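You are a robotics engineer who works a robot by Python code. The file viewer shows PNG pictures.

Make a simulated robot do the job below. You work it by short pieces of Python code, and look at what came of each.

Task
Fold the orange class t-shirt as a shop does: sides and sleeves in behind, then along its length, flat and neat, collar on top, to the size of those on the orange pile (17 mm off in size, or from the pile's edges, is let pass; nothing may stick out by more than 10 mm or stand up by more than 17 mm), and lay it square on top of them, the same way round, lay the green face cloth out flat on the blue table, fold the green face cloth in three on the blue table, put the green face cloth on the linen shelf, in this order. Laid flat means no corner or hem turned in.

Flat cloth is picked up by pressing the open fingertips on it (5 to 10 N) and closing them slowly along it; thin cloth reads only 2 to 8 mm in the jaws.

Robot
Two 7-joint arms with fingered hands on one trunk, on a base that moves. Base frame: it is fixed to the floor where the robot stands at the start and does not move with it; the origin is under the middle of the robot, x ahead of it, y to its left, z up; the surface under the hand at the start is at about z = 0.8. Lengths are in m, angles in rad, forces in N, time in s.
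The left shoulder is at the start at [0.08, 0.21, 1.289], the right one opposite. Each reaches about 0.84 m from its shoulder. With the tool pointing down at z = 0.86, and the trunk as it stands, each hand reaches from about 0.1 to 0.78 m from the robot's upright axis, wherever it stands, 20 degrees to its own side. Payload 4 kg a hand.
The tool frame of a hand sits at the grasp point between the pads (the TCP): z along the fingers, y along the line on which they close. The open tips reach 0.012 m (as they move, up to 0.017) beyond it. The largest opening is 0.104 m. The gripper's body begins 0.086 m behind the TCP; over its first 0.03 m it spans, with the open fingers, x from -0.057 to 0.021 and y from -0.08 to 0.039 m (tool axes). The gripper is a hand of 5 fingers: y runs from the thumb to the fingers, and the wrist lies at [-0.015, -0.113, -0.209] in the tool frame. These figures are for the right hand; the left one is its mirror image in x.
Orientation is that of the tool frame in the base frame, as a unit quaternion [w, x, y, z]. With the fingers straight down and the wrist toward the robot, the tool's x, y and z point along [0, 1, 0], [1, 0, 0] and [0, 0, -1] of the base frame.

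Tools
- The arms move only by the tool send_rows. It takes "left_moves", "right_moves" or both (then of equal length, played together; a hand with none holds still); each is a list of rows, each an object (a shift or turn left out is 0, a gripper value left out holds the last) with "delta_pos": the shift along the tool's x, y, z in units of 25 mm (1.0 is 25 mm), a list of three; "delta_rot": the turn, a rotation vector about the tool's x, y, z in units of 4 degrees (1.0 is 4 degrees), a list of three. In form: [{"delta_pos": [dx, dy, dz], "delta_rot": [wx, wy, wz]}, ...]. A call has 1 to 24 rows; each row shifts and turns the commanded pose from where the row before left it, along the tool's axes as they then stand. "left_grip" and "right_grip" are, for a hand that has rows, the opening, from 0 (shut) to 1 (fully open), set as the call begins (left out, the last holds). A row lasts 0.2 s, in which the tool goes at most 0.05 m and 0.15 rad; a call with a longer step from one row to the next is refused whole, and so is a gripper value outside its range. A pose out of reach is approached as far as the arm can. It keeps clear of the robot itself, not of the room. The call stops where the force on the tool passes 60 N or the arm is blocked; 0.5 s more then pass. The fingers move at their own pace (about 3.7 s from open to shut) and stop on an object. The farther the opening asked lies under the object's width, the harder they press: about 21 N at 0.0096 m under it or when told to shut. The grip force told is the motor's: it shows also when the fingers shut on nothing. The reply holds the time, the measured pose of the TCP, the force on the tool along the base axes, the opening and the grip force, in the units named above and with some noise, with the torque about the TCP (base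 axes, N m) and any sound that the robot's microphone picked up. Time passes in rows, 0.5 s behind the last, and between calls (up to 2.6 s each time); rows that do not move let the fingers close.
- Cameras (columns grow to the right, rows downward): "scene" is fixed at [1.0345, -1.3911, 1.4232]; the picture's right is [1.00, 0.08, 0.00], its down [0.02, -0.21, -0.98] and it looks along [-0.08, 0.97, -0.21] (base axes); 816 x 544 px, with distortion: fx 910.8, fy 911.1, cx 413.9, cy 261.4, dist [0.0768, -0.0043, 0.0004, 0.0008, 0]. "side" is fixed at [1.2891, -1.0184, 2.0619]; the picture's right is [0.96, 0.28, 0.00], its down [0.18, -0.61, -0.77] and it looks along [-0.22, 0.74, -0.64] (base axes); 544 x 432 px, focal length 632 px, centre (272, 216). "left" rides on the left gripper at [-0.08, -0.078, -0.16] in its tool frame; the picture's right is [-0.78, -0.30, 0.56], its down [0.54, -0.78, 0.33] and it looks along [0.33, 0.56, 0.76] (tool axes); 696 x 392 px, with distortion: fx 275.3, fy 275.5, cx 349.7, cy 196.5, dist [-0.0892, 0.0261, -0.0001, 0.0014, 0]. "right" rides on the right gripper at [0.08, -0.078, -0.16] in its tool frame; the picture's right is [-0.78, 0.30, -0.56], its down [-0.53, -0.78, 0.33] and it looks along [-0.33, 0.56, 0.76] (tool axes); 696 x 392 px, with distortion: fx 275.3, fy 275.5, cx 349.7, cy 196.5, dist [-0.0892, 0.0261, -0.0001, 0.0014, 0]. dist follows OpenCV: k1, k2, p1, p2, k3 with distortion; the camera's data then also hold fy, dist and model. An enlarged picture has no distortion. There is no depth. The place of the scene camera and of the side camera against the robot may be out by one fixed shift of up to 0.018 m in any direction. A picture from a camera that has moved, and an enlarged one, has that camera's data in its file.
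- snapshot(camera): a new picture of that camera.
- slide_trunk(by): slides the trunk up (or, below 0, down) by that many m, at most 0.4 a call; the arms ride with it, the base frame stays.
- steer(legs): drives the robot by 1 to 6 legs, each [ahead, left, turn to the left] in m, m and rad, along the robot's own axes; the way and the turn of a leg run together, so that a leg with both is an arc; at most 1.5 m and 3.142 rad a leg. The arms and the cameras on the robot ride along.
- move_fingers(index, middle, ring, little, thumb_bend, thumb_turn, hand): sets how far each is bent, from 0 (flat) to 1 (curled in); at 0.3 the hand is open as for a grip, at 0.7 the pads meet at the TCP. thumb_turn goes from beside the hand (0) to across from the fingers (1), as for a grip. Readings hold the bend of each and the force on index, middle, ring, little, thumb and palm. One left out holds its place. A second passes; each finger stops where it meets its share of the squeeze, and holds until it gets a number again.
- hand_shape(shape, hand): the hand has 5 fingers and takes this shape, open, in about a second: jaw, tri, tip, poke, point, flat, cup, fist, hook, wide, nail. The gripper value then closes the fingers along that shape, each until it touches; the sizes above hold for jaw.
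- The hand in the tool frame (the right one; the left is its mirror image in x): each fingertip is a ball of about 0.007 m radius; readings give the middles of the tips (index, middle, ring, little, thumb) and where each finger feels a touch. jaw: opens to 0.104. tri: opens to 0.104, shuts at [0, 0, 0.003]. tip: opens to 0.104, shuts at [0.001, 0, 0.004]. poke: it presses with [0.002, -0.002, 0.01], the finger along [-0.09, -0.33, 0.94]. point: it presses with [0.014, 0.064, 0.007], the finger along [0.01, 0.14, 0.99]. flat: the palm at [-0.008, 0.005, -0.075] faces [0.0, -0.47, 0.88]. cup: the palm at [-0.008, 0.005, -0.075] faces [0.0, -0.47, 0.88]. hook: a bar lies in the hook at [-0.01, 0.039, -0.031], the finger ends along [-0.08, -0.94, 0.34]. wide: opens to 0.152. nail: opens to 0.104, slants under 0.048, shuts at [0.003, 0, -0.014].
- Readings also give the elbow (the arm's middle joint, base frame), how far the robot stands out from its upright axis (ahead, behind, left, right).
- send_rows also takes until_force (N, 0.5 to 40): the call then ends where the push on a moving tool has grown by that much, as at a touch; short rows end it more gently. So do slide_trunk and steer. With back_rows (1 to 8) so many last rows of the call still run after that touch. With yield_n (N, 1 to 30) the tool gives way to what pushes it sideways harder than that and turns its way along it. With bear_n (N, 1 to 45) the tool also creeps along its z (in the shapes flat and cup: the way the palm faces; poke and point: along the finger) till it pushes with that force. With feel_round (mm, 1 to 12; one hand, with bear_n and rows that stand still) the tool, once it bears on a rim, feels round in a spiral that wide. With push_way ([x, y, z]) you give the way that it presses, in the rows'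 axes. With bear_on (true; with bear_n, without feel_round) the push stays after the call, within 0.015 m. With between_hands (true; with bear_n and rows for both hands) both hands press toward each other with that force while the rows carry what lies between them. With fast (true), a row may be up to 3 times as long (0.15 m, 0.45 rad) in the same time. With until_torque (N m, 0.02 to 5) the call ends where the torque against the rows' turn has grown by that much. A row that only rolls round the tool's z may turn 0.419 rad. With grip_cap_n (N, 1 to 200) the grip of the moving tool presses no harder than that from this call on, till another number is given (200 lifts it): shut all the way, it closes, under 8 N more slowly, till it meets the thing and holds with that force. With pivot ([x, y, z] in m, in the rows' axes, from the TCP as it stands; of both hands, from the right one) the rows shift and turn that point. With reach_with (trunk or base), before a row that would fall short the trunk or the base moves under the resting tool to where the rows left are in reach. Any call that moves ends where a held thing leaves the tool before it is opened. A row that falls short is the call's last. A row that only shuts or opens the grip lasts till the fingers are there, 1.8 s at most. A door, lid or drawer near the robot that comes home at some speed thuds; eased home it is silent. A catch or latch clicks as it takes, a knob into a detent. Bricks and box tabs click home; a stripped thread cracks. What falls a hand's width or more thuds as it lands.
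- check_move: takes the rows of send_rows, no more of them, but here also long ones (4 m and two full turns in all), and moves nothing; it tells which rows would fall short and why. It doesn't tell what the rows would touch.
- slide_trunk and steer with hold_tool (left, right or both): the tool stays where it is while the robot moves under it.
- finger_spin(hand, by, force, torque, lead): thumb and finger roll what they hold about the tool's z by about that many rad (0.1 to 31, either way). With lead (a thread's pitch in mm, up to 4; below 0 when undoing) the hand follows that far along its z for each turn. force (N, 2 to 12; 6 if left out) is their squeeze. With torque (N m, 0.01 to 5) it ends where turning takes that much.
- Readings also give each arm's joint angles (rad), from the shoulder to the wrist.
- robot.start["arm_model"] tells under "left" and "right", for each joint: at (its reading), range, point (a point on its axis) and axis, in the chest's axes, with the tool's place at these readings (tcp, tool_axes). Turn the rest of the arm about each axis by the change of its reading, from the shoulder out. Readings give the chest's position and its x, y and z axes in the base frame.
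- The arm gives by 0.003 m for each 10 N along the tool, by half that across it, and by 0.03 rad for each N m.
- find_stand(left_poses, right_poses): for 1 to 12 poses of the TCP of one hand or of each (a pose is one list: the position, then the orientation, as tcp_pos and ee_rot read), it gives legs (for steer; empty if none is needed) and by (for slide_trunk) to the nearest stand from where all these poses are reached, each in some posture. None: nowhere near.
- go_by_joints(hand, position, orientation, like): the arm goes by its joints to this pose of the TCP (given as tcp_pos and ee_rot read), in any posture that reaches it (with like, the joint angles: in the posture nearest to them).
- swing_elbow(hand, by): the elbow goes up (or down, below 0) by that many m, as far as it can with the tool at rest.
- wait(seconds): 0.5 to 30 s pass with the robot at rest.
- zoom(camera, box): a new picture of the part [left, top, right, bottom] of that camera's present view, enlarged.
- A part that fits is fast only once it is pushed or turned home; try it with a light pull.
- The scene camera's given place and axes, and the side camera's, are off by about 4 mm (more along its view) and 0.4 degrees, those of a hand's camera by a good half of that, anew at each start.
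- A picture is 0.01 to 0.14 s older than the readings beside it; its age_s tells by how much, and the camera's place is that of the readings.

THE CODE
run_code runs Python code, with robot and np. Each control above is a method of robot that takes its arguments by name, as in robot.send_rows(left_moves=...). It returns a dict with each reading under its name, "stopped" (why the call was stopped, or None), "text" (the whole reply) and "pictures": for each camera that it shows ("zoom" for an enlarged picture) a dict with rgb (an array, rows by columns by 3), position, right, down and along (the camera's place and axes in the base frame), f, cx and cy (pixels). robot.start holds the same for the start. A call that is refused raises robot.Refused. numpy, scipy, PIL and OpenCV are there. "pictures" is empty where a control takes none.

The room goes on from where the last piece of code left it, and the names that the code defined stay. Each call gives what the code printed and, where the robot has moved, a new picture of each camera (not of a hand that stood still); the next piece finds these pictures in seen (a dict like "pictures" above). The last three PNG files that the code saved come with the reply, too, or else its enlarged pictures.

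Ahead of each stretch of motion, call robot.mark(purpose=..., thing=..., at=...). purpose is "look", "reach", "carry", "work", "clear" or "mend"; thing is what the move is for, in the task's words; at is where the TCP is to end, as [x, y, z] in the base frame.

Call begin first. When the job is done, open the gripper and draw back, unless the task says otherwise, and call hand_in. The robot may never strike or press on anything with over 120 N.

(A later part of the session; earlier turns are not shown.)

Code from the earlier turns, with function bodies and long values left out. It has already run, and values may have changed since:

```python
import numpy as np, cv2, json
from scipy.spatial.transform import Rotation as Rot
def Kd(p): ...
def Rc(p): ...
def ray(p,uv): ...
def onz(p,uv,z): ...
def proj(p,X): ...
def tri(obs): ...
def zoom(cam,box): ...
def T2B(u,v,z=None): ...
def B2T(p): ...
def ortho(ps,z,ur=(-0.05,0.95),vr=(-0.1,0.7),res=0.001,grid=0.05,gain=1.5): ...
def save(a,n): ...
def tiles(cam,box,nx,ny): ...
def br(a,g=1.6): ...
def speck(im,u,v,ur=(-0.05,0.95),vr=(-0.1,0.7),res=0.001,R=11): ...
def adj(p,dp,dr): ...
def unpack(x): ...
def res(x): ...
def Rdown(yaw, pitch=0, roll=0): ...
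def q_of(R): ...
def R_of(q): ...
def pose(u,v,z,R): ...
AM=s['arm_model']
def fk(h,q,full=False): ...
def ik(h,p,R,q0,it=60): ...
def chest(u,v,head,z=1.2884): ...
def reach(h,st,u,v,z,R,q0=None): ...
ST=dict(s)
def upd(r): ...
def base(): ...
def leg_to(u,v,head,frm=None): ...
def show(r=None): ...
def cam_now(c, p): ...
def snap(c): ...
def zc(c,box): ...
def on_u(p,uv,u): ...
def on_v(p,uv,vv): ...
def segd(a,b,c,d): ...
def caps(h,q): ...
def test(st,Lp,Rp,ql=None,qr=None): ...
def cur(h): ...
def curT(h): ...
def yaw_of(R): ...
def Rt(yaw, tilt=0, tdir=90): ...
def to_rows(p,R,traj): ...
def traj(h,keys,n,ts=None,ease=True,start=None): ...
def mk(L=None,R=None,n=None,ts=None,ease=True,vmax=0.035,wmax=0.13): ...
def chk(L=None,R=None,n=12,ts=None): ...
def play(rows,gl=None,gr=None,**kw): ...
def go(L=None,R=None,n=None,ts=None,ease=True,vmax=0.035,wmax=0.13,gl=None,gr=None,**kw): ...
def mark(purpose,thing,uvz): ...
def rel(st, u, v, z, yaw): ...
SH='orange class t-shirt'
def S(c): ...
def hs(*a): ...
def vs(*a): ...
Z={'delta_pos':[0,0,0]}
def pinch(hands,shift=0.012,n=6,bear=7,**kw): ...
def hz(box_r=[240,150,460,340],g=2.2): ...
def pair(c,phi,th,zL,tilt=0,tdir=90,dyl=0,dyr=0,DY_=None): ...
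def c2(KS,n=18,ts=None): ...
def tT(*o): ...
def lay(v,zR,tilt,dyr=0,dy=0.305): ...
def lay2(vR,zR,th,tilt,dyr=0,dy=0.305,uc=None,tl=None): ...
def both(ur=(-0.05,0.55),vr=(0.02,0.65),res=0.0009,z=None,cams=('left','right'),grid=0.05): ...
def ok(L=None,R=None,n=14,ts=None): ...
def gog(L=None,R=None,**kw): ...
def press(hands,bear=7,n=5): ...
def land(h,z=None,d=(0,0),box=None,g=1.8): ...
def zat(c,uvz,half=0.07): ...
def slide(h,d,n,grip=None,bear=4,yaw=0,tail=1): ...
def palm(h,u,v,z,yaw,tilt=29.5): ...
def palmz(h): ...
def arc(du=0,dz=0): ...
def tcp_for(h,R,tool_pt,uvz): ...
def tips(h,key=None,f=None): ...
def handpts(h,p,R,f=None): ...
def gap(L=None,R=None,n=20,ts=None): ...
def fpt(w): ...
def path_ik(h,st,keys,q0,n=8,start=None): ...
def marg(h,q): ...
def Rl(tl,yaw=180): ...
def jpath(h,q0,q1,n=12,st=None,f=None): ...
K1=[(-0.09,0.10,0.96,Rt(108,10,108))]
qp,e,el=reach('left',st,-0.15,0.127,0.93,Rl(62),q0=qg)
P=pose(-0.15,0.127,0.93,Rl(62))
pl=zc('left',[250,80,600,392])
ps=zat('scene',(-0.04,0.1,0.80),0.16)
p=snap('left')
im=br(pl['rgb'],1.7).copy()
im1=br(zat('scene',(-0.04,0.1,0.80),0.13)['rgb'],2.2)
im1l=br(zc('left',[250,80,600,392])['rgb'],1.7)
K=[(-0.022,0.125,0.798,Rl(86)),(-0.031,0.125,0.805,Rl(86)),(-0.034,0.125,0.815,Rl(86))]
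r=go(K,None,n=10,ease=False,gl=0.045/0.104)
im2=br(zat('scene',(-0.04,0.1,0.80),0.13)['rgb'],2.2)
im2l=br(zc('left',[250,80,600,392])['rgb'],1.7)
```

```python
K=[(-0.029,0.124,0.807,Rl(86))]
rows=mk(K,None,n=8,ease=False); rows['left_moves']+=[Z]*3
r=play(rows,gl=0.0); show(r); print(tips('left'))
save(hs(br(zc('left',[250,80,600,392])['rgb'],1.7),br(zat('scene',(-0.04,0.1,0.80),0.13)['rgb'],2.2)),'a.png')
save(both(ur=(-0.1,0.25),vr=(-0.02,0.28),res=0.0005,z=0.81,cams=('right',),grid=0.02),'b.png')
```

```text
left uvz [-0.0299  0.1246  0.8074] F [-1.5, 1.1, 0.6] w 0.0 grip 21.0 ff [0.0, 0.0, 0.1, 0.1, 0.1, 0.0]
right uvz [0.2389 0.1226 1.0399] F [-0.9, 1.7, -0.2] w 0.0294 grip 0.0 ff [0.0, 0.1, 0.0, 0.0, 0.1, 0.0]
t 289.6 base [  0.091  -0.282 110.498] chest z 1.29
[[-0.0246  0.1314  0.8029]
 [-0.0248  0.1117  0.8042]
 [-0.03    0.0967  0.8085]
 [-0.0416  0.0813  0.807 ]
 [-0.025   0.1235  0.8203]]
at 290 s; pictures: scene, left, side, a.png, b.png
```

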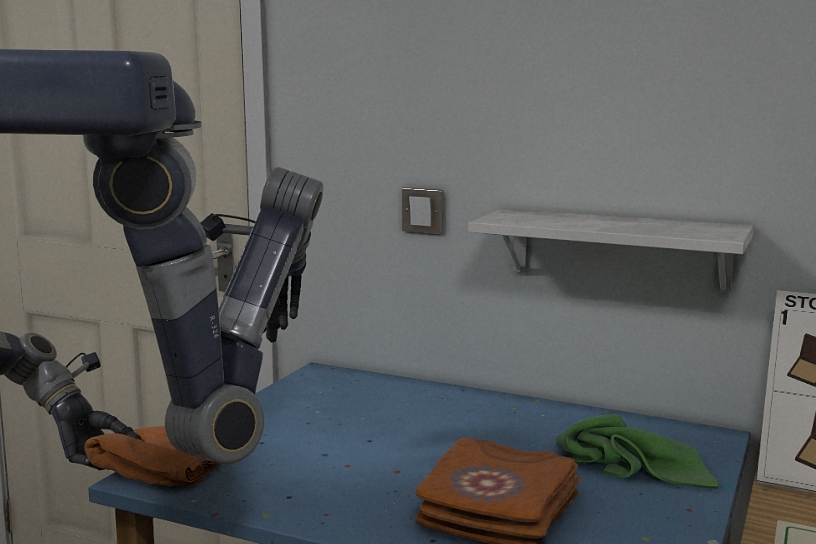

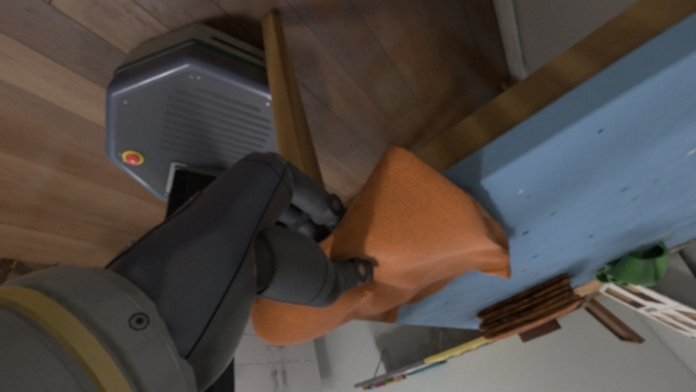

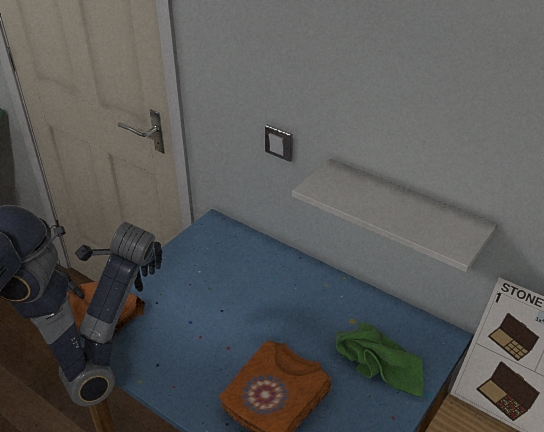

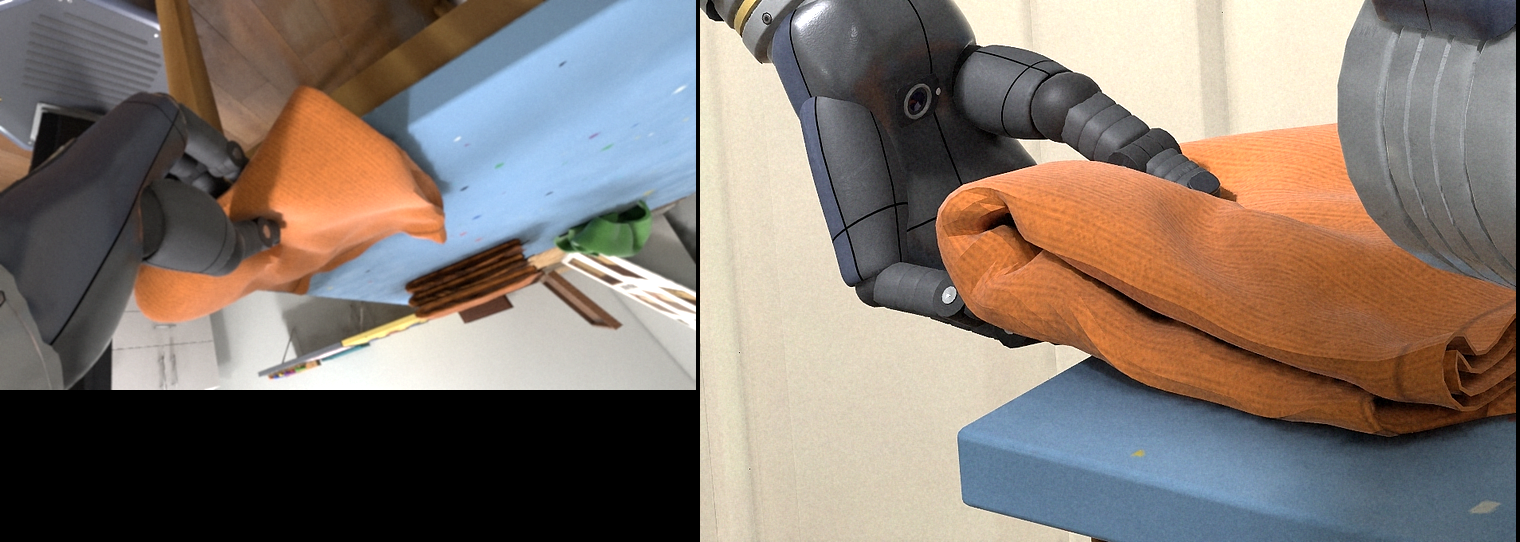

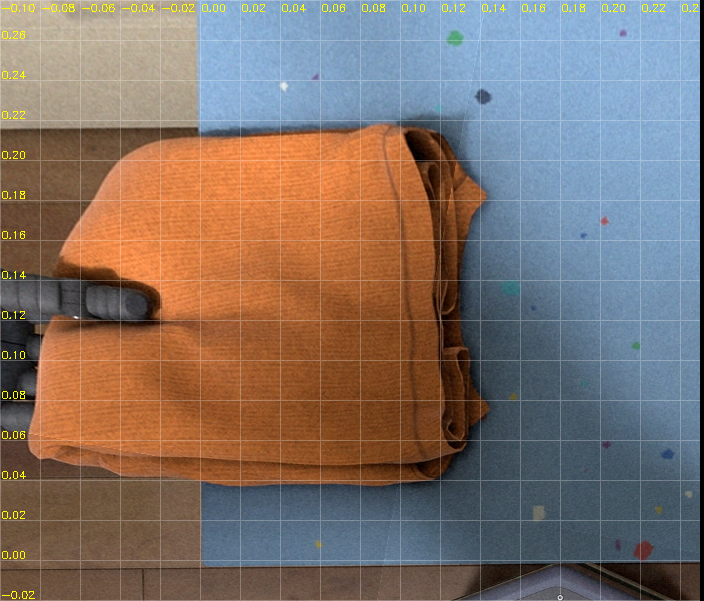

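```python
KL=[(-0.028,0.125,0.86,Rl(68)),(-0.005,0.125,0.925,Rl(40)),(0.02,0.128,0.985,Rl(12)),(0.02,0.135,1.03,Rdown(172))]
KR=[(0.30,0.18,1.05,Rdown(145)),(0.325,0.21,1.05,Rdown(150)),(0.325,0.21,1.05,Rdown(150)),(0.325,0.21,1.05,Rdown(150))]
print(gap(KL,KR),ok(KL,KR))
KL2=[(-0.02,0.15,1.06,Rdown(145)),(-0.05,0.16,1.06,Rdown(113))]
o=path_ik('left',base(),KL+KL2,np.array(ST['left_joint angles']),start=cur('left'))
for q,e,el in o[3::4]: print(np.round(q,2),round(e,4),np.round(el,2))
print(ok(KL+KL2,KR+KR[-2:],n=24))
st2=(0.60,-0.33,90)
KP=[(0.577,0.325,1.03,Rdown(91.5)),(0.577,0.30,0.98,Rt(91.5,5,91.5)),(0.578,0.2,0.96,Rt(91.5,30,91.5)),(0.58,0.125,0.875,Rt(91.5,60,91.5))]
o2=path_ik('left',st2,KP,o[-1][0],start=(T2B(0.58,0.135,1.06),Rdown(92.5)))
for q,e,el in o2[3::4]: print(np.round(q,2),round(e,4),np.round(el,2))
```

```text
[0.33  0.335 0.34  0.346 0.35  0.352 0.35  0.347 0.34  0.33  0.31  0.28  0.253 0.232 0.223 0.216 0.21  0.204 0.2   0.196] True
[ 0.49  0.7  -1.38  1.05  1.45 -1.21  1.57] 0.0 [-0.29 -0.17  1.06]
[ 0.51  0.78 -1.45  1.24  1.31 -1.25  1.83] 0.0 [-0.3  -0.16  1.07]
[ 0.4   0.92 -1.49  1.4   1.16 -1.36  2.17] 0.0 [-0.31 -0.12  1.11]
[ 0.21  1.07 -1.49  1.45  1.1  -1.55  2.43] 0.0 [-0.29 -0.07  1.14]
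[-0.01  1.2  -1.48  1.4   1.1  -1.76  2.59] 0.0 [-0.25 -0.03  1.18]
[-0.22  1.31 -1.5   1.27  1.11 -1.95  2.66] 0.0 [-0.19  0.    1.21]
[-0.29  1.45 -1.63  1.24  1.23 -1.96  2.64] 0.0 [-0.17  0.01  1.26]
[-0.36  1.57 -1.76  1.21  1.32 -1.96  2.6 ] 0.0 [-0.15  0.02  1.29]
[-0.26  1.64 -1.77  1.37  1.27 -1.89  2.42] 0.0 [-0.18  0.01  1.31]
[-0.12  1.7  -1.78  1.52  1.2  -1.77  2.22] 0.0 [-0.22  0.    1.33]
[ 0.02  1.73 -1.79  1.66  1.12 -1.59  2.  ] 0.0 [-0.26 -0.02  1.34]
[ 0.17  1.75 -1.8   1.76  1.05 -1.39  1.75] 0.0 [-0.3  -0.04  1.35]
True
[ 0.24  1.68 -1.83  1.35  1.1  -1.12  1.33] 0.0 [0.3  0.03 1.33]
[ 0.15  1.6  -1.83  1.05  1.14 -1.02  1.14] 0.0001 [0.33 0.04 1.3 ]
[ 0.17  1.56 -1.88  1.12  1.03 -0.97  1.26] 0.0 [0.32 0.04 1.29]
[ 0.19  1.53 -1.94  1.22  0.88 -0.96  1.43] 0.0003 [0.32 0.04 1.28]
[ 0.23  1.48 -2.05  1.51  0.43 -1.12  1.86] 0.0 [0.3  0.03 1.27]
[ 0.21  1.37 -2.19  1.69  0.07 -1.43  2.13] 0.0 [0.31 0.03 1.24]
[ 0.08  1.16 -2.37  1.6  -0.23 -1.75  2.33] 0.0 [0.35 0.03 1.18]
[-0.08  0.86 -2.47  1.23 -0.41 -1.96  2.49] 0.0 [ 0.4  -0.01  1.11]
at 290 s; pictures: scene, side
```

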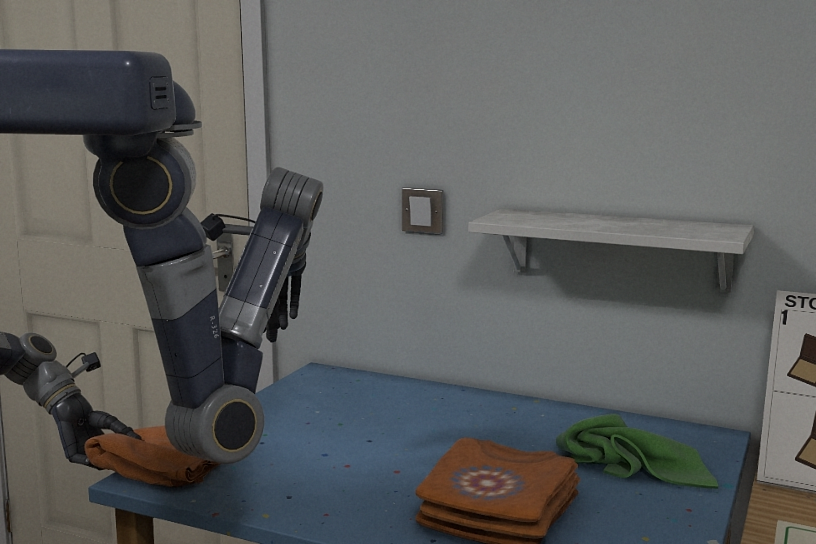

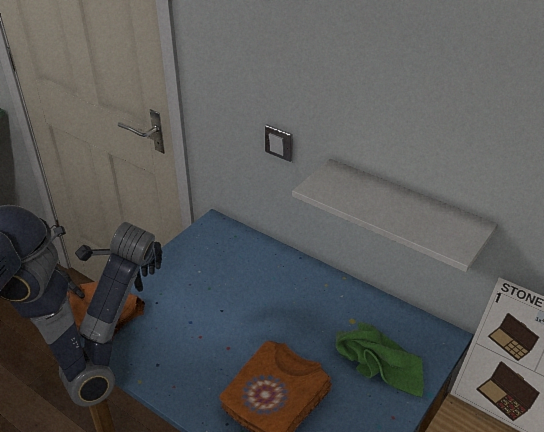

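```python
mark('carry',SH,(0.58,0.125,0.875))
r=gog(KL,KR,vmax=0.016); print(ST['left_joint angles'],B2T(np.array(ST['left_elbow'])))
save(hs(br(zat('scene',(0.02,0.135,0.95),0.2)['rgb'],2.2),br(zat('right',(0.02,0.135,0.95),0.25)['rgb'],2.2)),'a.png')
```

```text
left uvz [0.0199 0.1335 1.0298] F [-2.0, 0.3, -0.9] w 0.0 grip 20.6 ff [0.1, 0.0, 0.1, 0.1, 0.0, 0.1]
right uvz [0.3247 0.2093 1.0502] F [-0.5, 0.6, -0.7] w 0.0294 grip 0.0 ff [0.0, 0.0, 0.1, 0.1, 0.1, 0.0]
t 296.1 base [  0.091  -0.282 110.498] chest z 1.2901
[-0.363, 1.599, -1.798, 1.225, 1.365, -1.932, 2.625] [-0.153   0.0162  1.303 ]
at 297 s; pictures: scene, right, left, side, a.png
```

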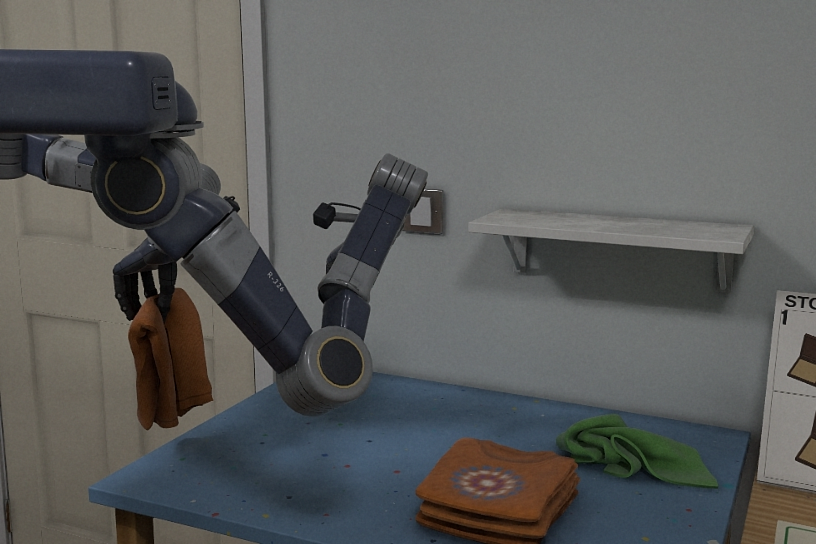

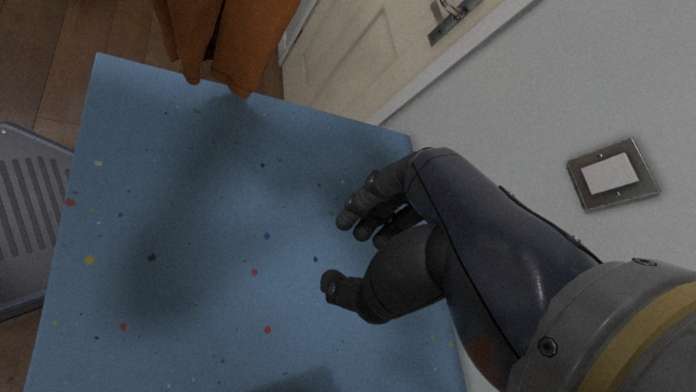

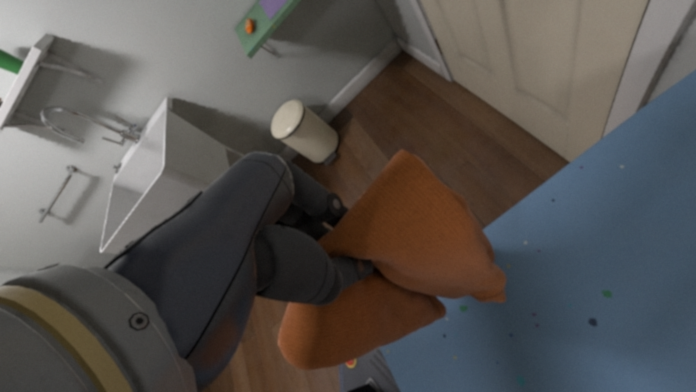

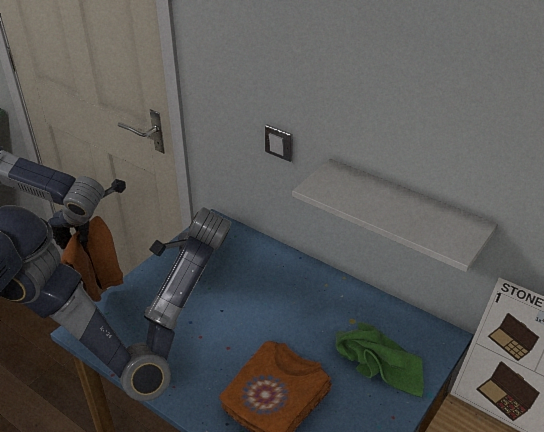

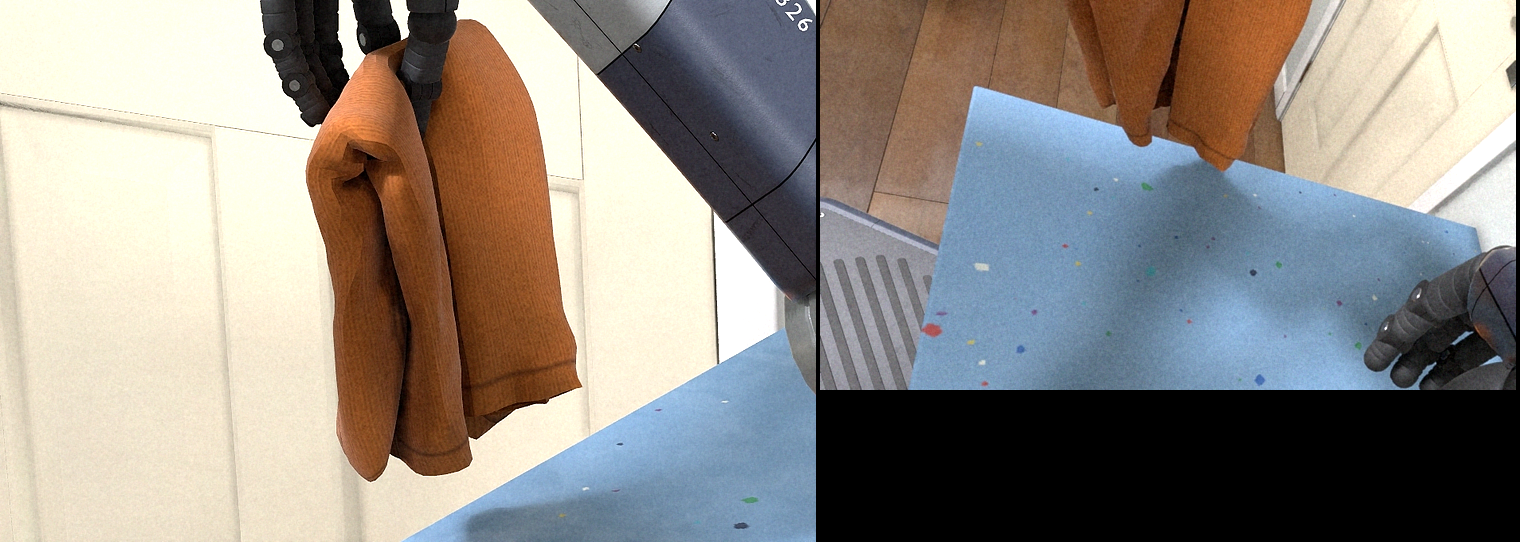

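```python
pr=zc('right',[130,0,320,107]); pd=zat('side',(0.02,0.135,0.95),0.17); pl=zc('left',[250,130,560,392]); ps=zat('scene',(0.02,0.135,0.95),0.2)
save(hs(br(pr['rgb'],2.8),br(pd['rgb'],2.6)),'a.png'); save(br(pl['rgb'],2.2),'b.png')
```

```text
at 297 s; pictures: a.png, b.png
```

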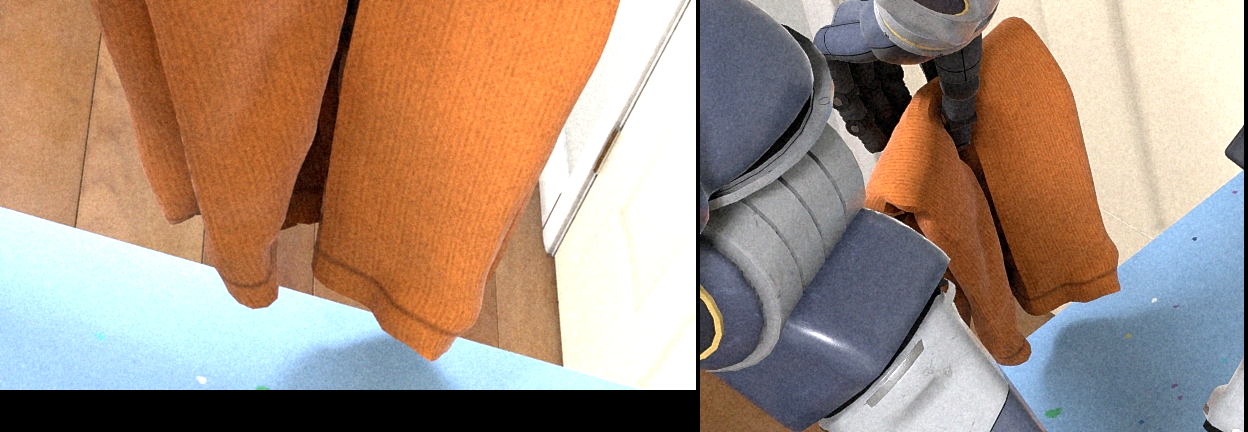

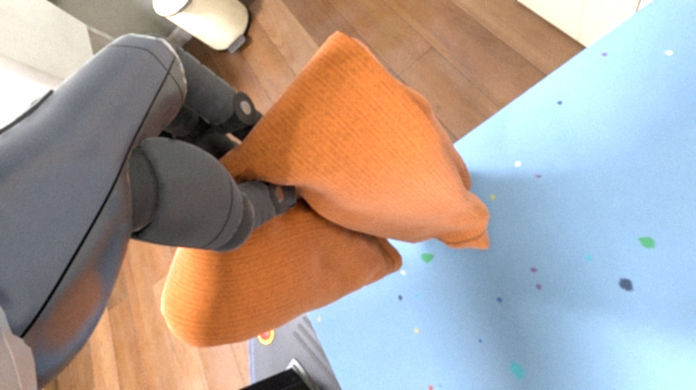

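```python
def Rs(h,tilt,al=25,yaw=90): return Rt(yaw,tilt,yaw)@Rot.from_euler('y',-al if h=='left' else al,degrees=True).as_matrix()
UC=0.32
P1=[(UC,0.16,1.03,Rdown(90)),(UC,0.11,0.96,Rt(90,15)),(UC,0.04,0.89,Rt(90,45)),(UC,-0.022,0.825,Rt(90,75))]
def two(uc,v,z,tilt,d=0.06,al=25,yaw=90):
    e=np.array([np.sin(np.radians(yaw)),-np.cos(np.radians(yaw))])
    return (uc-d*e[0],v-d*e[1],z,Rs('left',tilt,al,yaw)),(uc+d*e[0],v+d*e[1],z,Rs('right',tilt,al,yaw))
P2=[two(UC,-0.1,0.80,80),two(UC,-0.028,0.805,80),two(UC,-0.01,0.92,40),two(UC,0.03,1.05,5),two(0.577,0.30,1.04,10),two(0.578,0.2,0.95,35),two(0.58,0.118,0.875,62)]
for st in [(0.45,-0.46,90,1.29),(0.45,-0.46,90,1.17),(0.45,-0.50,90,1.12)]:
    print(st); q=np.array(AM['left']['at'])
    for k in P1:
        q,e,el=reach('left',st,*k,q0=q); print(' ',np.round(q,2),round(e,4),np.round(el,2))
    ql=q; qr=np.array(AM['right']['at'])
    for l,r_ in P2: ql,qr=test(st,l,r_,ql,qr)
```

```text
(0.45, -0.46, 90, 1.29)
  [ 0.48  1.11 -1.17  1.38  0.6  -1.34  0.72] 0.0 [ 0.1  -0.16  1.15]
  [ 0.76  0.76 -1.46  1.68  0.08 -1.11  0.91] 0.0002 [ 0.08 -0.25  1.07]
  [ 1.67  0.4  -2.41  1.59 -1.4  -0.7   1.83] 0.0002 [ 0.11 -0.41  1.02]
  [ 1.26  0.24 -2.37  0.77 -2.04 -1.53  2.68] 0.0001 [ 0.15 -0.37  1.  ]
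eL 79 eR 10 gap 0.024 qL [ 1.5  0.3 -2.5  0.6 -2.4 -1.7  3. ] qR [ 1.8 -0.3 -1.6  0.1 -0.7  1.8 -0.1] elb [ 0.12 -0.35  1.02] [ 0.56 -0.38  1.01]
eL 62 eR 71 gap 0.047 qL [ 1.   0.5 -2.5  0.7 -1.8 -1.7  3. ] qR [ 1.8 -0.4 -1.8  0.1 -0.4  1.7 -0.2] elb [ 0.09 -0.34  1.03] [ 0.54 -0.37  1.01]
eL 0 eR 0 gap 0.060 qL [ 1.7  0.9 -2.4  1.7 -1.9 -0.4  3. ] qR [ 0.7 -0.4 -1.1  1.6  0.2  0.  -0.3] elb [ 0.   -0.44  1.11] [ 0.58 -0.5   1.02]
eL 0 eR 0 gap 0.060 qL [ 1.   2.  -2.3  1.9 -0.  -0.1  2.6] qR [ 1.7 -1.1 -1.7  1.8 -0.6 -1.1 -0.2] elb [ 0.02 -0.25  1.44] [ 0.39 -0.38  1.15]
eL 0 eR 528 gap 0.172 qL [-0.1  1.5 -2.1  0.5  1.9 -0.4  0.8] qR [ 1.8 -0.8 -1.4  1.6 -0.3 -1.7 -0.6] elb [ 0.26 -0.08  1.29] [ 0.51 -0.36  1.03]
eL 0 eR 201 gap 0.080 qL [ 0.2  1.1 -1.8  1.1 -0.5 -0.6  2.3] qR [ 1.8 -0.1 -1.6  1.4  1.  -0.7 -0.7] elb [ 0.17 -0.13  1.15] [ 0.55 -0.38  1.01]
eL 0 eR 0 gap 0.060 qL [ 0.   0.7 -1.9  0.7 -1.4 -1.2  2.8] qR [ 1.   0.2 -1.1  0.9  2.8 -0.8 -2.4] elb [ 0.21 -0.19  1.06] [ 0.73 -0.36  1.  ]
(0.45, -0.46, 90, 1.17)
  [ 0.42  1.35 -1.01  1.37  0.76 -1.56  0.68] 0.0 [ 0.11 -0.13  1.09]
  [ 0.66  1.02 -1.26  1.82  0.36 -1.39  0.88] 0.0 [ 0.07 -0.2   1.01]
  [ 1.45  0.54 -2.19  1.98 -0.89 -0.87  1.36] 0.0 [ 0.08 -0.38  0.92]
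  [ 1.03  0.64 -2.52  1.42 -1.59 -1.62  2.23] 0.0277 [ 0.08 -0.36  0.92]
eL 91 eR 0 gap 0.084 qL [ 1.4  0.7 -2.5  1.1 -2.3 -1.6  3. ] qR [ 0.6 -0.5 -0.9  1.1 -0.3  1.2 -0. ] elb [ 0.06 -0.42  0.93] [ 0.59 -0.51  0.91]
eL 33 eR 0 gap 0.050 qL [ 1.3  0.7 -2.5  1.1 -2.1 -1.5  3. ] qR [ 0.9 -0.3 -1.2  1.  -0.2  1.1 -0. ] elb [ 0.04 -0.38  0.95] [ 0.6  -0.46  0.89]
eL 0 eR 0 gap 0.060 qL [ 1.7  1.2 -2.2  2.1 -1.1 -0.3  2.3] qR [ 0.9 -0.5 -1.3  1.9 -0.3 -0.4  0.1] elb [-0.03 -0.43  1.06] [ 0.55 -0.5   0.91]
eL 0 eR 14 gap 0.058 qL [ 1.3  2.1 -1.7  2.   1.9 -0.4  0.8] qR [ 1.8 -1.1 -2.2  1.8 -0.7 -1.5  0. ] elb [-0.01 -0.33  1.33] [ 0.4  -0.33  1.02]
eL 0 eR 261 gap 0.089 qL [-0.1  1.7 -1.9  0.5  1.7 -0.6  0.8] qR [ 1.8 -1.1 -1.7  1.9 -0.6 -0.7 -0.3] elb [ 0.24 -0.09  1.22] [ 0.4  -0.34  1.03]
eL 0 eR 263 gap 0.093 qL [ 0.2  1.5 -1.9  1.3 -0.1 -0.8  2.2] qR [ 1.8 -0.2 -1.6  1.8  0.8 -1.  -0.3] elb [ 0.15 -0.1   1.14] [ 0.52 -0.37  0.9 ]
eL 0 eR 0 gap 0.060 qL [ 0.2  1.  -2.1  1.3 -1.  -1.3  2.5] qR [ 1.4  0.1 -1.2  1.4  2.2 -0.6 -1.9] elb [ 0.17 -0.13  1.02] [ 0.7  -0.39  0.87]
(0.45, -0.5, 90, 1.12)
  [ 0.32  1.5  -0.95  1.11  0.81 -1.54  0.57] 0.0 [ 0.13 -0.15  1.09]
  [ 0.56  1.18 -1.14  1.66  0.49 -1.4   0.82] 0.0 [ 0.08 -0.2   1.  ]
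  [ 1.13  0.59 -1.8   1.99 -0.62 -0.93  1.17] 0.0001 [ 0.08 -0.37  0.87]
  [ 1.51  0.52 -2.48  1.57 -1.9  -1.17  2.24] 0.0001 [ 0.08 -0.43  0.87]
eL 61 eR 0 gap 0.048 qL [ 1.8  0.7 -2.5  1.5 -2.5 -1.1  3. ] qR [ 0.7 -0.5 -0.9  1.3 -0.4  1.   0.1] elb [ 0.04 -0.48  0.9 ] [ 0.58 -0.55  0.86]
eL 4 eR 0 gap 0.057 qL [ 1.3  0.9 -2.5  1.3 -2.  -1.4  3. ] qR [ 1.  -0.3 -1.3  1.2 -0.3  0.9  0.1] elb [ 0.   -0.36  0.95] [ 0.59 -0.49  0.84]
eL 0 eR 0 gap 0.060 qL [ 1.4  1.5 -2.1  2.1 -0.8 -0.5  2.5] qR [ 1.3 -0.5 -1.8  1.9 -0.3 -0.6  0.2] elb [-0.06 -0.39  1.11] [ 0.54 -0.48  0.85]
eL 0 eR 62 gap 0.069 qL [ 1.2  2.1 -1.6  1.8  2.  -0.6  0.7] qR [ 1.8 -1.1 -2.2  1.8 -0.7 -1.4  0.1] elb [-0.01 -0.35  1.27] [ 0.4  -0.37  0.97]
eL 11 eR 299 gap 0.096 qL [-0.3  1.7 -1.8  0.1  1.9 -0.8  0.4] qR [ 1.8 -1.1 -1.6  1.9 -0.3 -0.7 -0.5] elb [ 0.3  -0.13  1.17] [ 0.4  -0.38  0.98]
eL 0 eR 343 gap 0.093 qL [ 0.2  1.6 -2.   1.2  0.1 -0.6  2.2] qR [ 1.8 -0.4 -1.7  1.8  0.7 -1.2 -0.4] elb [ 0.17 -0.13  1.14] [ 0.47 -0.4   0.89]
eL 0 eR 96 gap 0.051 qL [ 0.2  1.2 -2.1  1.3 -0.8 -1.2  2.5] qR [ 1.8 -0.  -1.6  1.5  1.7 -0.6 -1.4] elb [ 0.16 -0.15  1.01] [ 0.56 -0.42  0.84]
at 297 s; pictures: none, as the robot has not moved
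```

```python
def fine(h,st,keys,q0,n=10):
    o=path_ik(h,st,keys[1:],q0,n=n,start=(T2B(*keys[0][:3]),keys[0][3]))
    Q=np.array([x[0] for x in o]); return Q,max(x[1] for x in o),min(marg(h,q) for q in Q),np.abs(np.diff(Q,axis=0)).max(),np.array([x[2] for x in o])
def sols(h,st,k,N=30):
    out=[]; rg=np.array(AM[h]['range'])
    for i in range(N):
        q0=np.clip(np.array([0.5,0.6,-0.8,1.6,0,-1.2,0.3])+np.random.RandomState(i).randn(7)*np.array([.5,.4,.6,.3,.7,.5,.7]),rg[:,0]+.1,rg[:,1]-.1)
        q,e,el=reach(h,st,*k,q0=q0)
        if e<1e-3: out.append(q)
    return out
for st in [(0.36,-0.55,90,1.15),(0.36,-0.60,90,1.05),(0.36,-0.62,90,0.98)]:
  for tl in(70,):
    seq=[two(UC,-0.09,0.80,tl),two(UC,-0.028,0.805,tl),two(UC,-0.02,0.91,42),two(UC,0.0,1.02,15)]
    for i,h in enumerate(('left','right')):
        keys=[s[i] for s in seq]; res=[]
        for q in sols(h,st,keys[0],14):
            Q,e,m,dq,el=fine(h,st,keys,q,6)
            if e<2e-3: res.append((round(m-dq,2),round(m,2),round(dq,2),np.round(q,1),np.round(Q[-1],1),np.round(el[0],2)))
        res.sort(key=lambda x:-x[0]); print(st,tl,h,len(res))
        for x in res[:3]: print('   ',*x)
```

```text
(0.36, -0.55, 90, 1.15) 70 left 8
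    -0.07 0.46 0.53 [ 0.8 -0.4 -0.5  1.4  2.2 -1.  -2.3] [ 0.4  0.8 -0.6  1.9  0.5 -1.5  0.6] [ 0.23 -0.55  0.87]
    -0.1 0.43 0.54 [ 1.2 -0.5 -0.6  1.4  1.9 -1.2 -2.2] [ 0.7  0.9 -0.9  1.9  0.7 -1.3  0.8] [ 0.28 -0.53  0.89]
    -0.1 0.43 0.54 [ 0.8 -0.4 -0.5  1.4  2.2 -1.  -2.3] [ 0.4  0.8 -0.5  1.9  0.5 -1.5  0.6] [ 0.22 -0.56  0.87]
(0.36, -0.55, 90, 1.15) 70 right 10
    0.25 0.47 0.22 [-0.4 -0.2 -0.1  1.4  0.1  0.8  0. ] [-0.1  0.7 -0.3  1.9  0.2 -1.5  0.6] [ 0.6  -0.54  0.86]
    -0.09 0.25 0.34 [ 1.   0.6 -2.4  1.4 -1.8 -1.2  2.6] [ 0.6  1.4 -1.4  1.9  0.7 -1.1  1.4] [ 0.72 -0.39  0.91]
    -0.12 0.13 0.26 [ 0.6  0.8 -2.5  1.4 -1.5 -1.5  2.6] [ 0.6  1.8 -1.7  1.9  0.8 -0.8  1.8] [ 0.71 -0.3   0.95]
(0.36, -0.6, 90, 1.05) 70 left 8
    -0.1 0.19 0.29 [ 1.8  0.4 -2.2  1.7  0.6  0.5 -0.1] [ 0.5  1.2 -0.6  1.6  0.8 -1.5  0.7] [ 0.02 -0.55  0.78]
    -0.3 0.43 0.74 [ 0.7 -0.3 -0.6  1.7  2.1 -0.6 -2.1] [ 0.3  1.1 -0.5  1.6  0.7 -1.6  0.6] [ 0.19 -0.59  0.76]
    -0.31 0.39 0.69 [ 0.5 -0.2 -0.4  1.7  2.2 -0.6 -2.1] [ 0.2  1.1 -0.4  1.6  0.6 -1.6  0.6] [ 0.18 -0.59  0.76]
(0.36, -0.6, 90, 1.05) 70 right 6
    0.15 0.48 0.33 [ 1.   0.7 -2.1  1.6 -1.7 -0.9  2.4] [ 0.5  1.7 -1.3  1.6  1.1 -1.1  1.2] [ 0.74 -0.42  0.82]
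    -0.02 0.54 0.56 [-0.4 -0.1  0.   1.6  0.1  0.4  0.1] [ 0.3  1.3 -0.7  1.6  0.7 -1.5  0.9] [ 0.59 -0.57  0.75]
    -0.03 0.54 0.57 [-0.4 -0.1  0.   1.6  0.1  0.4  0.1] [ 0.3  1.3 -0.7  1.6  0.7 -1.5  0.9] [ 0.59 -0.57  0.75]
(0.36, -0.62, 90, 0.98) 70 left 10
    0.11 0.31 0.21 [ 1.7  0.3 -2.   1.8  0.3  0.2  0.1] [ 0.4  1.4 -0.6  1.4  0.9 -1.5  0.7] [ 0.05 -0.56  0.7 ]
    0.06 0.24 0.19 [ 1.8  0.3 -2.1  1.8 -0.1  0.2  0.5] [ 0.5  1.6 -0.8  1.4  1.1 -1.3  0.8] [ 0.07 -0.57  0.69]
    0.04 0.23 0.19 [ 1.8  0.3 -2.1  1.8 -0.1  0.2  0.6] [ 0.6  1.6 -0.9  1.4  1.1 -1.3  0.8] [ 0.07 -0.57  0.69]
(0.36, -0.62, 90, 0.98) 70 right 10
    0.09 0.3 0.21 [ 0.4 -0.1 -0.7  1.8 -0.4  0.1  0.5] [-0.2  1.3 -0.   1.4  0.2 -1.7  0.4] [ 0.58 -0.56  0.68]
    0.07 0.47 0.4 [-0.2 -0.  -0.1  1.8 -0.1  0.1  0.3] [ 0.2  1.4 -0.6  1.4  0.7 -1.5  0.8] [ 0.58 -0.56  0.68]
    0.04 0.49 0.44 [-0.3 -0.  -0.1  1.8 -0.1  0.1  0.3] [ 0.2  1.5 -0.6  1.4  0.7 -1.5  0.8] [ 0.58 -0.56  0.68]
at 297 s; pictures: none, as the robot has not moved
```

```python
UC=0.22; stA=(0.22,-0.42,90)
def side(uc,v,z,roll=0,d=0.06,tl=80,fw=15,yaw=90):
    # side grips: fingers beneath, thumb on top; roll lifts the little-finger side (fold end up)
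    e=np.array([np.sin(np.radians(yaw)),-np.cos(np.radians(yaw))]); ax=np.r_[T2B(*e)-T2B(0,0),0]
    Rr=Rot.from_rotvec(-ax*np.radians(roll)).as_matrix()
    return (uc-d*e[0],v-d*e[1],z,Rr@Rl(tl,yaw+90+fw)),(uc+d*e[0],v+d*e[1],z,Rr@Rl(tl,yaw-90-fw))
q=np.array(ST['left_joint angles'])
# relative pose after the drive
a=np.radians(base()[2]); d=curT('left')[:2]-np.array(base()[:2]); rel=np.array([d@[np.cos(a),np.sin(a)],d@[-np.sin(a),np.cos(a)]]); print(rel)
k0=(stA[0]-rel[1],stA[1]+rel[0],1.03,Rdown(172-20.5))
P1=[k0,(UC,0.19,1.02,Rdown(90)),(UC,0.15,0.965,Rt(90,12)),(UC,0.08,0.895,Rt(90,35)),(UC,0.0,0.835,Rt(90,55))]
Q,e,m,dq,el=fine('left',stA,P1,q,6); print(e,m,dq); print(np.round(Q[5::6],2),np.round(el[5::6],2))
for st in [stA]:
    seq=[side(UC,-0.03,0.80,0,0.14),side(UC,-0.03,0.805),side(UC,-0.02,0.91,25),side(UC,0.02,1.05,45)]
    for i,h in enumerate(('left','right')):
        keys=[s[i] for s in seq]; res=[]; print([np.round(B2T(T2B(*keys[1][:3])+keys[1][3]@np.array(x)),3) for x in ([0,0.04,0],[0,-0.04,0],[0,-0.113,-0.209],[0.08 if i else -0.08,-0.078,-0.16])])
        for q_ in sols(h,st,keys[0],14):
            Q,e,m,dq,el=fine(h,st,keys,q_,6)
            res.append((round(m-dq-100*e,2),round(e,3),round(m,2),round(dq,2),np.round(q_,1),np.round(Q[-1],1),np.round(el[0],2),np.round(el[-1],2)))
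        res.sort(key=lambda x:-x[0]); print(st,h,len(res))
        for x in res[:3]: print('   ',*x)
```

```text
[ 0.4135 -0.0792]
5.546884943289178e-05 0.07548048716312539 0.23225704885286413
[[ 0.15  1.64 -1.9   1.23  1.1  -1.03  1.32]
 [ 0.16  1.54 -2.06  1.48  0.6  -1.08  1.82]
 [ 0.03  1.2  -2.34  1.53 -0.06 -1.54  2.33]
 [-0.22  0.79 -2.45  1.15 -0.3  -1.93  2.55]] [[-0.05 -0.05  1.32]
 [-0.06 -0.05  1.29]
 [-0.01 -0.06  1.19]
 [ 0.05 -0.12  1.09]]
[array([ 0.153, -0.032,  0.766]), array([ 0.167, -0.028,  0.844]), array([-0.02 , -0.078,  0.953]), array([0.  , 0.01, 0.91])]
(0.22, -0.42, 90) left 10
    -0.02 0.0 0.11 0.11 [ 1.1  1.1 -2.4  1.4 -0.7  0.4 -1.8] [ 0.6  1.8 -2.2  1.4 -0.2  1.2 -0.9] [-0.24 -0.23  1.16] [-0.17 -0.11  1.37]
    -0.1 0.0 0.05 0.14 [ 1.  -0.  -0.6  1.4  0.7 -1.5  1.3] [ 0.6  0.8 -0.8  1.4  1.6 -2.   2.8] [ 0.03 -0.37  0.99] [-0.12 -0.17  1.08]
    -0.11 0.0 0.05 0.15 [ 1.1 -0.  -0.7  1.4  0.7 -1.5  1.3] [ 0.6  0.8 -0.8  1.4  1.6 -2.   2.8] [ 0.03 -0.37  0.99] [-0.12 -0.17  1.08]
[array([ 0.287, -0.032,  0.766]), array([ 0.273, -0.028,  0.844]), array([ 0.46 , -0.078,  0.953]), array([0.44, 0.01, 0.91])]
(0.22, -0.42, 90) right 10
    -0.02 0.0 0.11 0.11 [ 1.1  1.1 -2.4  1.4 -0.7  0.4 -1.8] [ 0.6  1.8 -2.2  1.4 -0.2  1.2 -0.9] [ 0.68 -0.23  1.16] [ 0.61 -0.11  1.37]
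    -0.1 0.0 0.05 0.14 [ 1.  -0.  -0.6  1.4  0.7 -1.5  1.3] [ 0.6  0.8 -0.8  1.4  1.6 -2.   2.8] [ 0.41 -0.37  0.99] [ 0.56 -0.17  1.07]
    -0.11 0.0 0.05 0.15 [ 1.1 -0.  -0.7  1.4  0.7 -1.5  1.3] [ 0.6  0.8 -0.8  1.4  1.6 -2.   2.8] [ 0.41 -0.37  0.99] [ 0.56 -0.17  1.07]
at 297 s; pictures: none, as the robot has not moved
```

```python
mark('mend',SH,(UC,0.0,0.835))
r=upd(robot.steer(legs=[leg_to(*stA)])); show(r)
KL=[(UC,0.20,1.02,Rdown(90))]; KR=[(0.56,0.10,1.03,Rdown(115))]
print(gap(KL,KR))
r=gog(KL,KR,vmax=0.022)
r=upd(robot.swing_elbow(hand='left',by=-0.2)); show(r); print(ST['left_joint angles'],B2T(np.array(ST['left_elbow'])))
P1=[(UC,0.155,0.965,Rt(90,12)),(UC,0.085,0.895,Rt(90,35)),(UC,0.0,0.835,Rt(90,55))]
Q,e,m,dq,el=fine('left',base(),[(*curT('left'),cur('left')[1])]+P1,np.array(ST['left_joint angles']),6); print(e,m,dq); print(np.round(Q[5::6],2),np.round(el[5::6],2)); print(ok(P1,None))
save(hs(br(zat('scene',(UC,0.2,0.93),0.2)['rgb'],2.2),br(zat('right',(UC,0.2,0.93),0.25)['rgb'],2.2)),'a.png')
```

```text
left uvz [ 0.3011 -0.0098  1.0304] F [-0.4, -0.7, -1.9] w 0.0 grip 21.0 ff [0.0, 0.0, 0.0, 0.1, 0.0, 0.0]
right uvz [ 0.6128 -0.0446  1.0507] F [1.1, 2.5, -1.8] w 0.0294 grip 0.1 ff [0.1, 0.0, 0.0, 0.1, 0.0, 0.1]
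t 298.8 base [ 0.218 -0.426 89.986] chest z 1.2901
[0.196 0.195 0.195 0.195 0.196 0.197 0.198 0.201 0.203 0.207 0.211 0.215 0.22  0.225 0.23  0.234 0.239 0.243 0.247 0.25 ]
left uvz [0.2184 0.2017 1.0192] F [0.0, 0.8, -0.6] w 0.0 grip 21.0 ff [0.0, 0.0, 0.0, 0.1, 0.0, 0.0]
right uvz [0.5585 0.1015 1.0292] F [0.0, 2.3, -0.5] w 0.0294 grip 0.0 ff [0.0, 0.0, 0.0, 0.0, 0.0, 0.0]
t 302.4 base [ 0.218 -0.426 89.986] chest z 1.2898
left uvz [0.2179 0.2012 1.019 ] F [-0.9, 2.8, 0.3] w 0.0 grip 20.7 ff [0.0, 0.0, 0.1, 0.0, 0.1, 0.1]
right uvz [0.5586 0.1014 1.0291] F [1.2, 2.2, 1.0] w 0.0294 grip 0.1 ff [0.0, 0.0, 0.0, 0.0, 0.0, 0.0]
t 304.4 base [ 0.218 -0.426 89.986] chest z 1.2907
[0.035, 1.031, -0.904, 1.19, 0.319, -1.424, 0.796] [-0.0164 -0.0945  1.126 ]
0.0002776064336574459 0.3864498860607646 0.26182200000623546
[[ 0.15  0.76 -1.08  1.43 -0.03 -1.29  0.98]
 [ 0.51  0.24 -1.49  1.49 -0.98 -0.98  1.42]
 [ 0.85  0.18 -2.18  1.14 -1.59 -1.31  2.13]] [[-0.04 -0.15  1.06]
 [-0.04 -0.3   1.  ]
 [-0.05 -0.32  1.  ]]
True
at 305 s; pictures: scene, right, left, side, a.png
```

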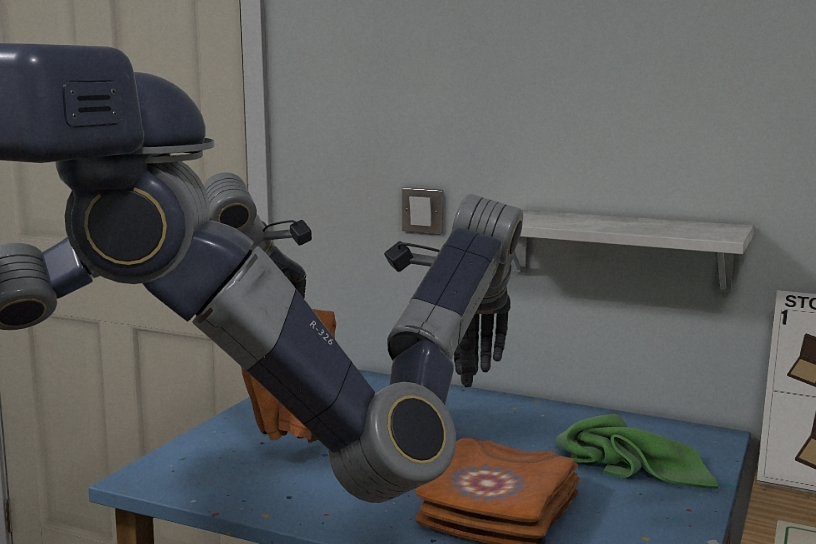

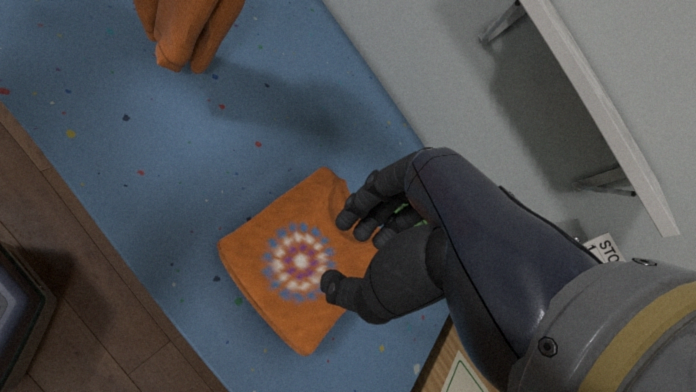

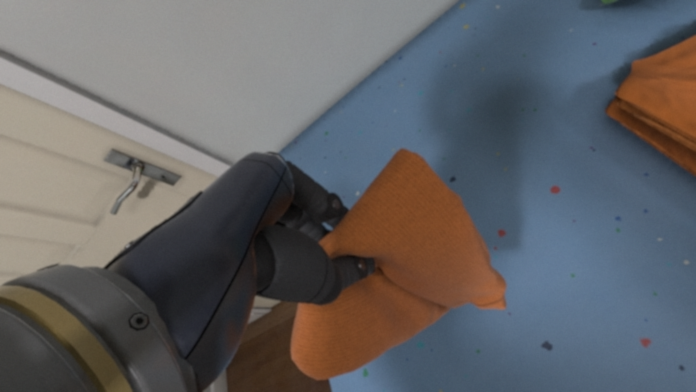

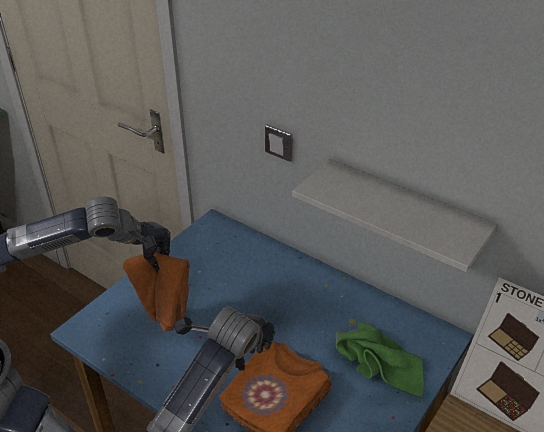

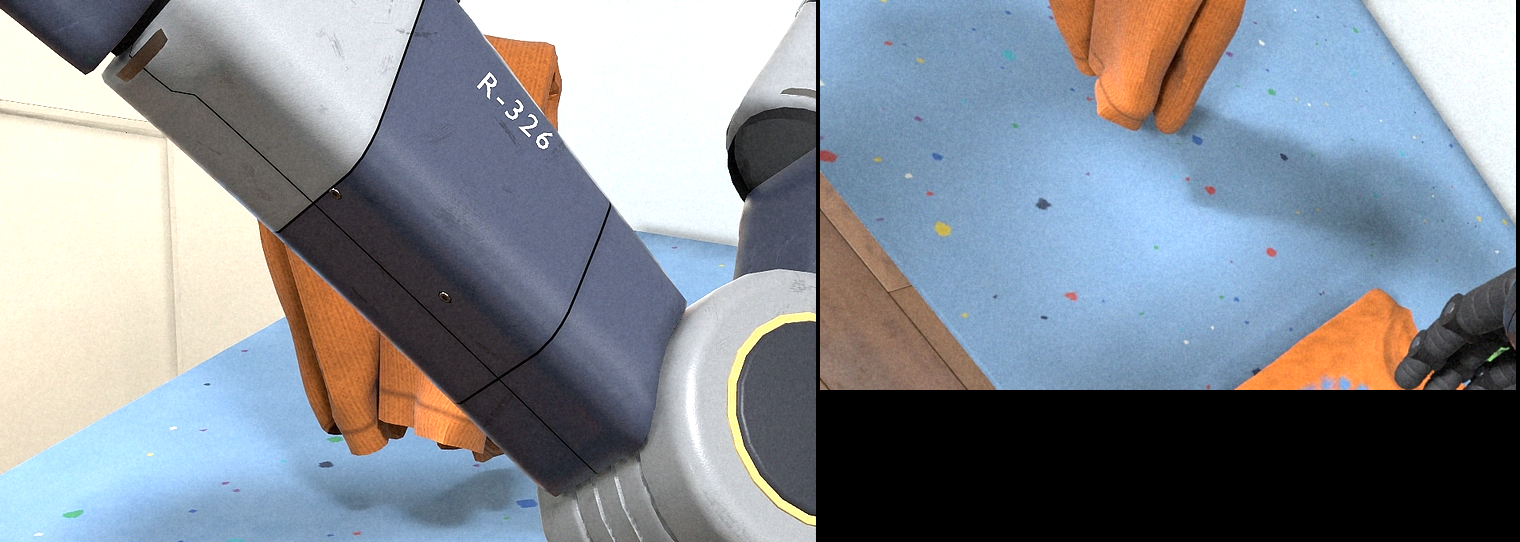

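```python
P1=[(UC,0.185,0.995,Rt(90,12)),(UC,0.14,0.972,Rt(90,28)),(UC,0.09,0.935,Rt(90,42)),(UC,0.04,0.88,Rt(90,55)),(UC,0.003,0.835,Rt(90,62))]
Q,e,m,dq,el=fine('left',base(),[(*curT('left'),cur('left')[1])]+P1,np.array(ST['left_joint angles']),6); print(e,m,dq,Q[-1])
print(np.round([B2T(x) for x in handpts('left',T2B(*P1[-1][:3]),P1[-1][3])][24:],3)[[0,2,5,-2,-1]])
r=gog(P1,None,vmax=0.015,wmax=0.08); print(ST['left_joint angles'])
save(both(ur=(0.08,0.38),vr=(-0.08,0.26),res=0.0005,z=0.81,cams=('right',),grid=0.02),'a.png')
save(hs(br(zat('side',(UC,0.08,0.82),0.2)['rgb'],2.2),br(zat('right',(UC,0.08,0.82),0.22)['rgb'],2.2)),'b.png')
```

```text
8.467150069938182e-05 0.5211125650719506 0.12486228543598576 [ 0.6784  0.1181 -1.9482  0.9869 -1.7875 -1.3632  2.261 ]
[[ 0.223  0.001  0.825]
 [ 0.222 -0.033  0.832]
 [ 0.22  -0.084  0.842]
 [ 0.3   -0.175  0.841]
 [ 0.205 -0.235  0.833]]
left uvz [0.2205 0.0034 0.8346] F [-1.3, 1.1, 4.0] w 0.0 grip 20.4 ff [0.0, 0.0, 0.0, 0.0, 0.1, 0.0]
right uvz [0.5588 0.1015 1.0295] F [0.8, 1.7, 0.7] w 0.0294 grip 0.1 ff [0.1, 0.1, 0.0, 0.1, 0.0, 0.0]
t 313.8 base [ 0.218 -0.426 89.986] chest z 1.2903
[0.637, 0.136, -1.962, 0.981, -1.752, -1.405, 2.262]
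at 315 s; pictures: scene, left, side, a.png, b.png
```

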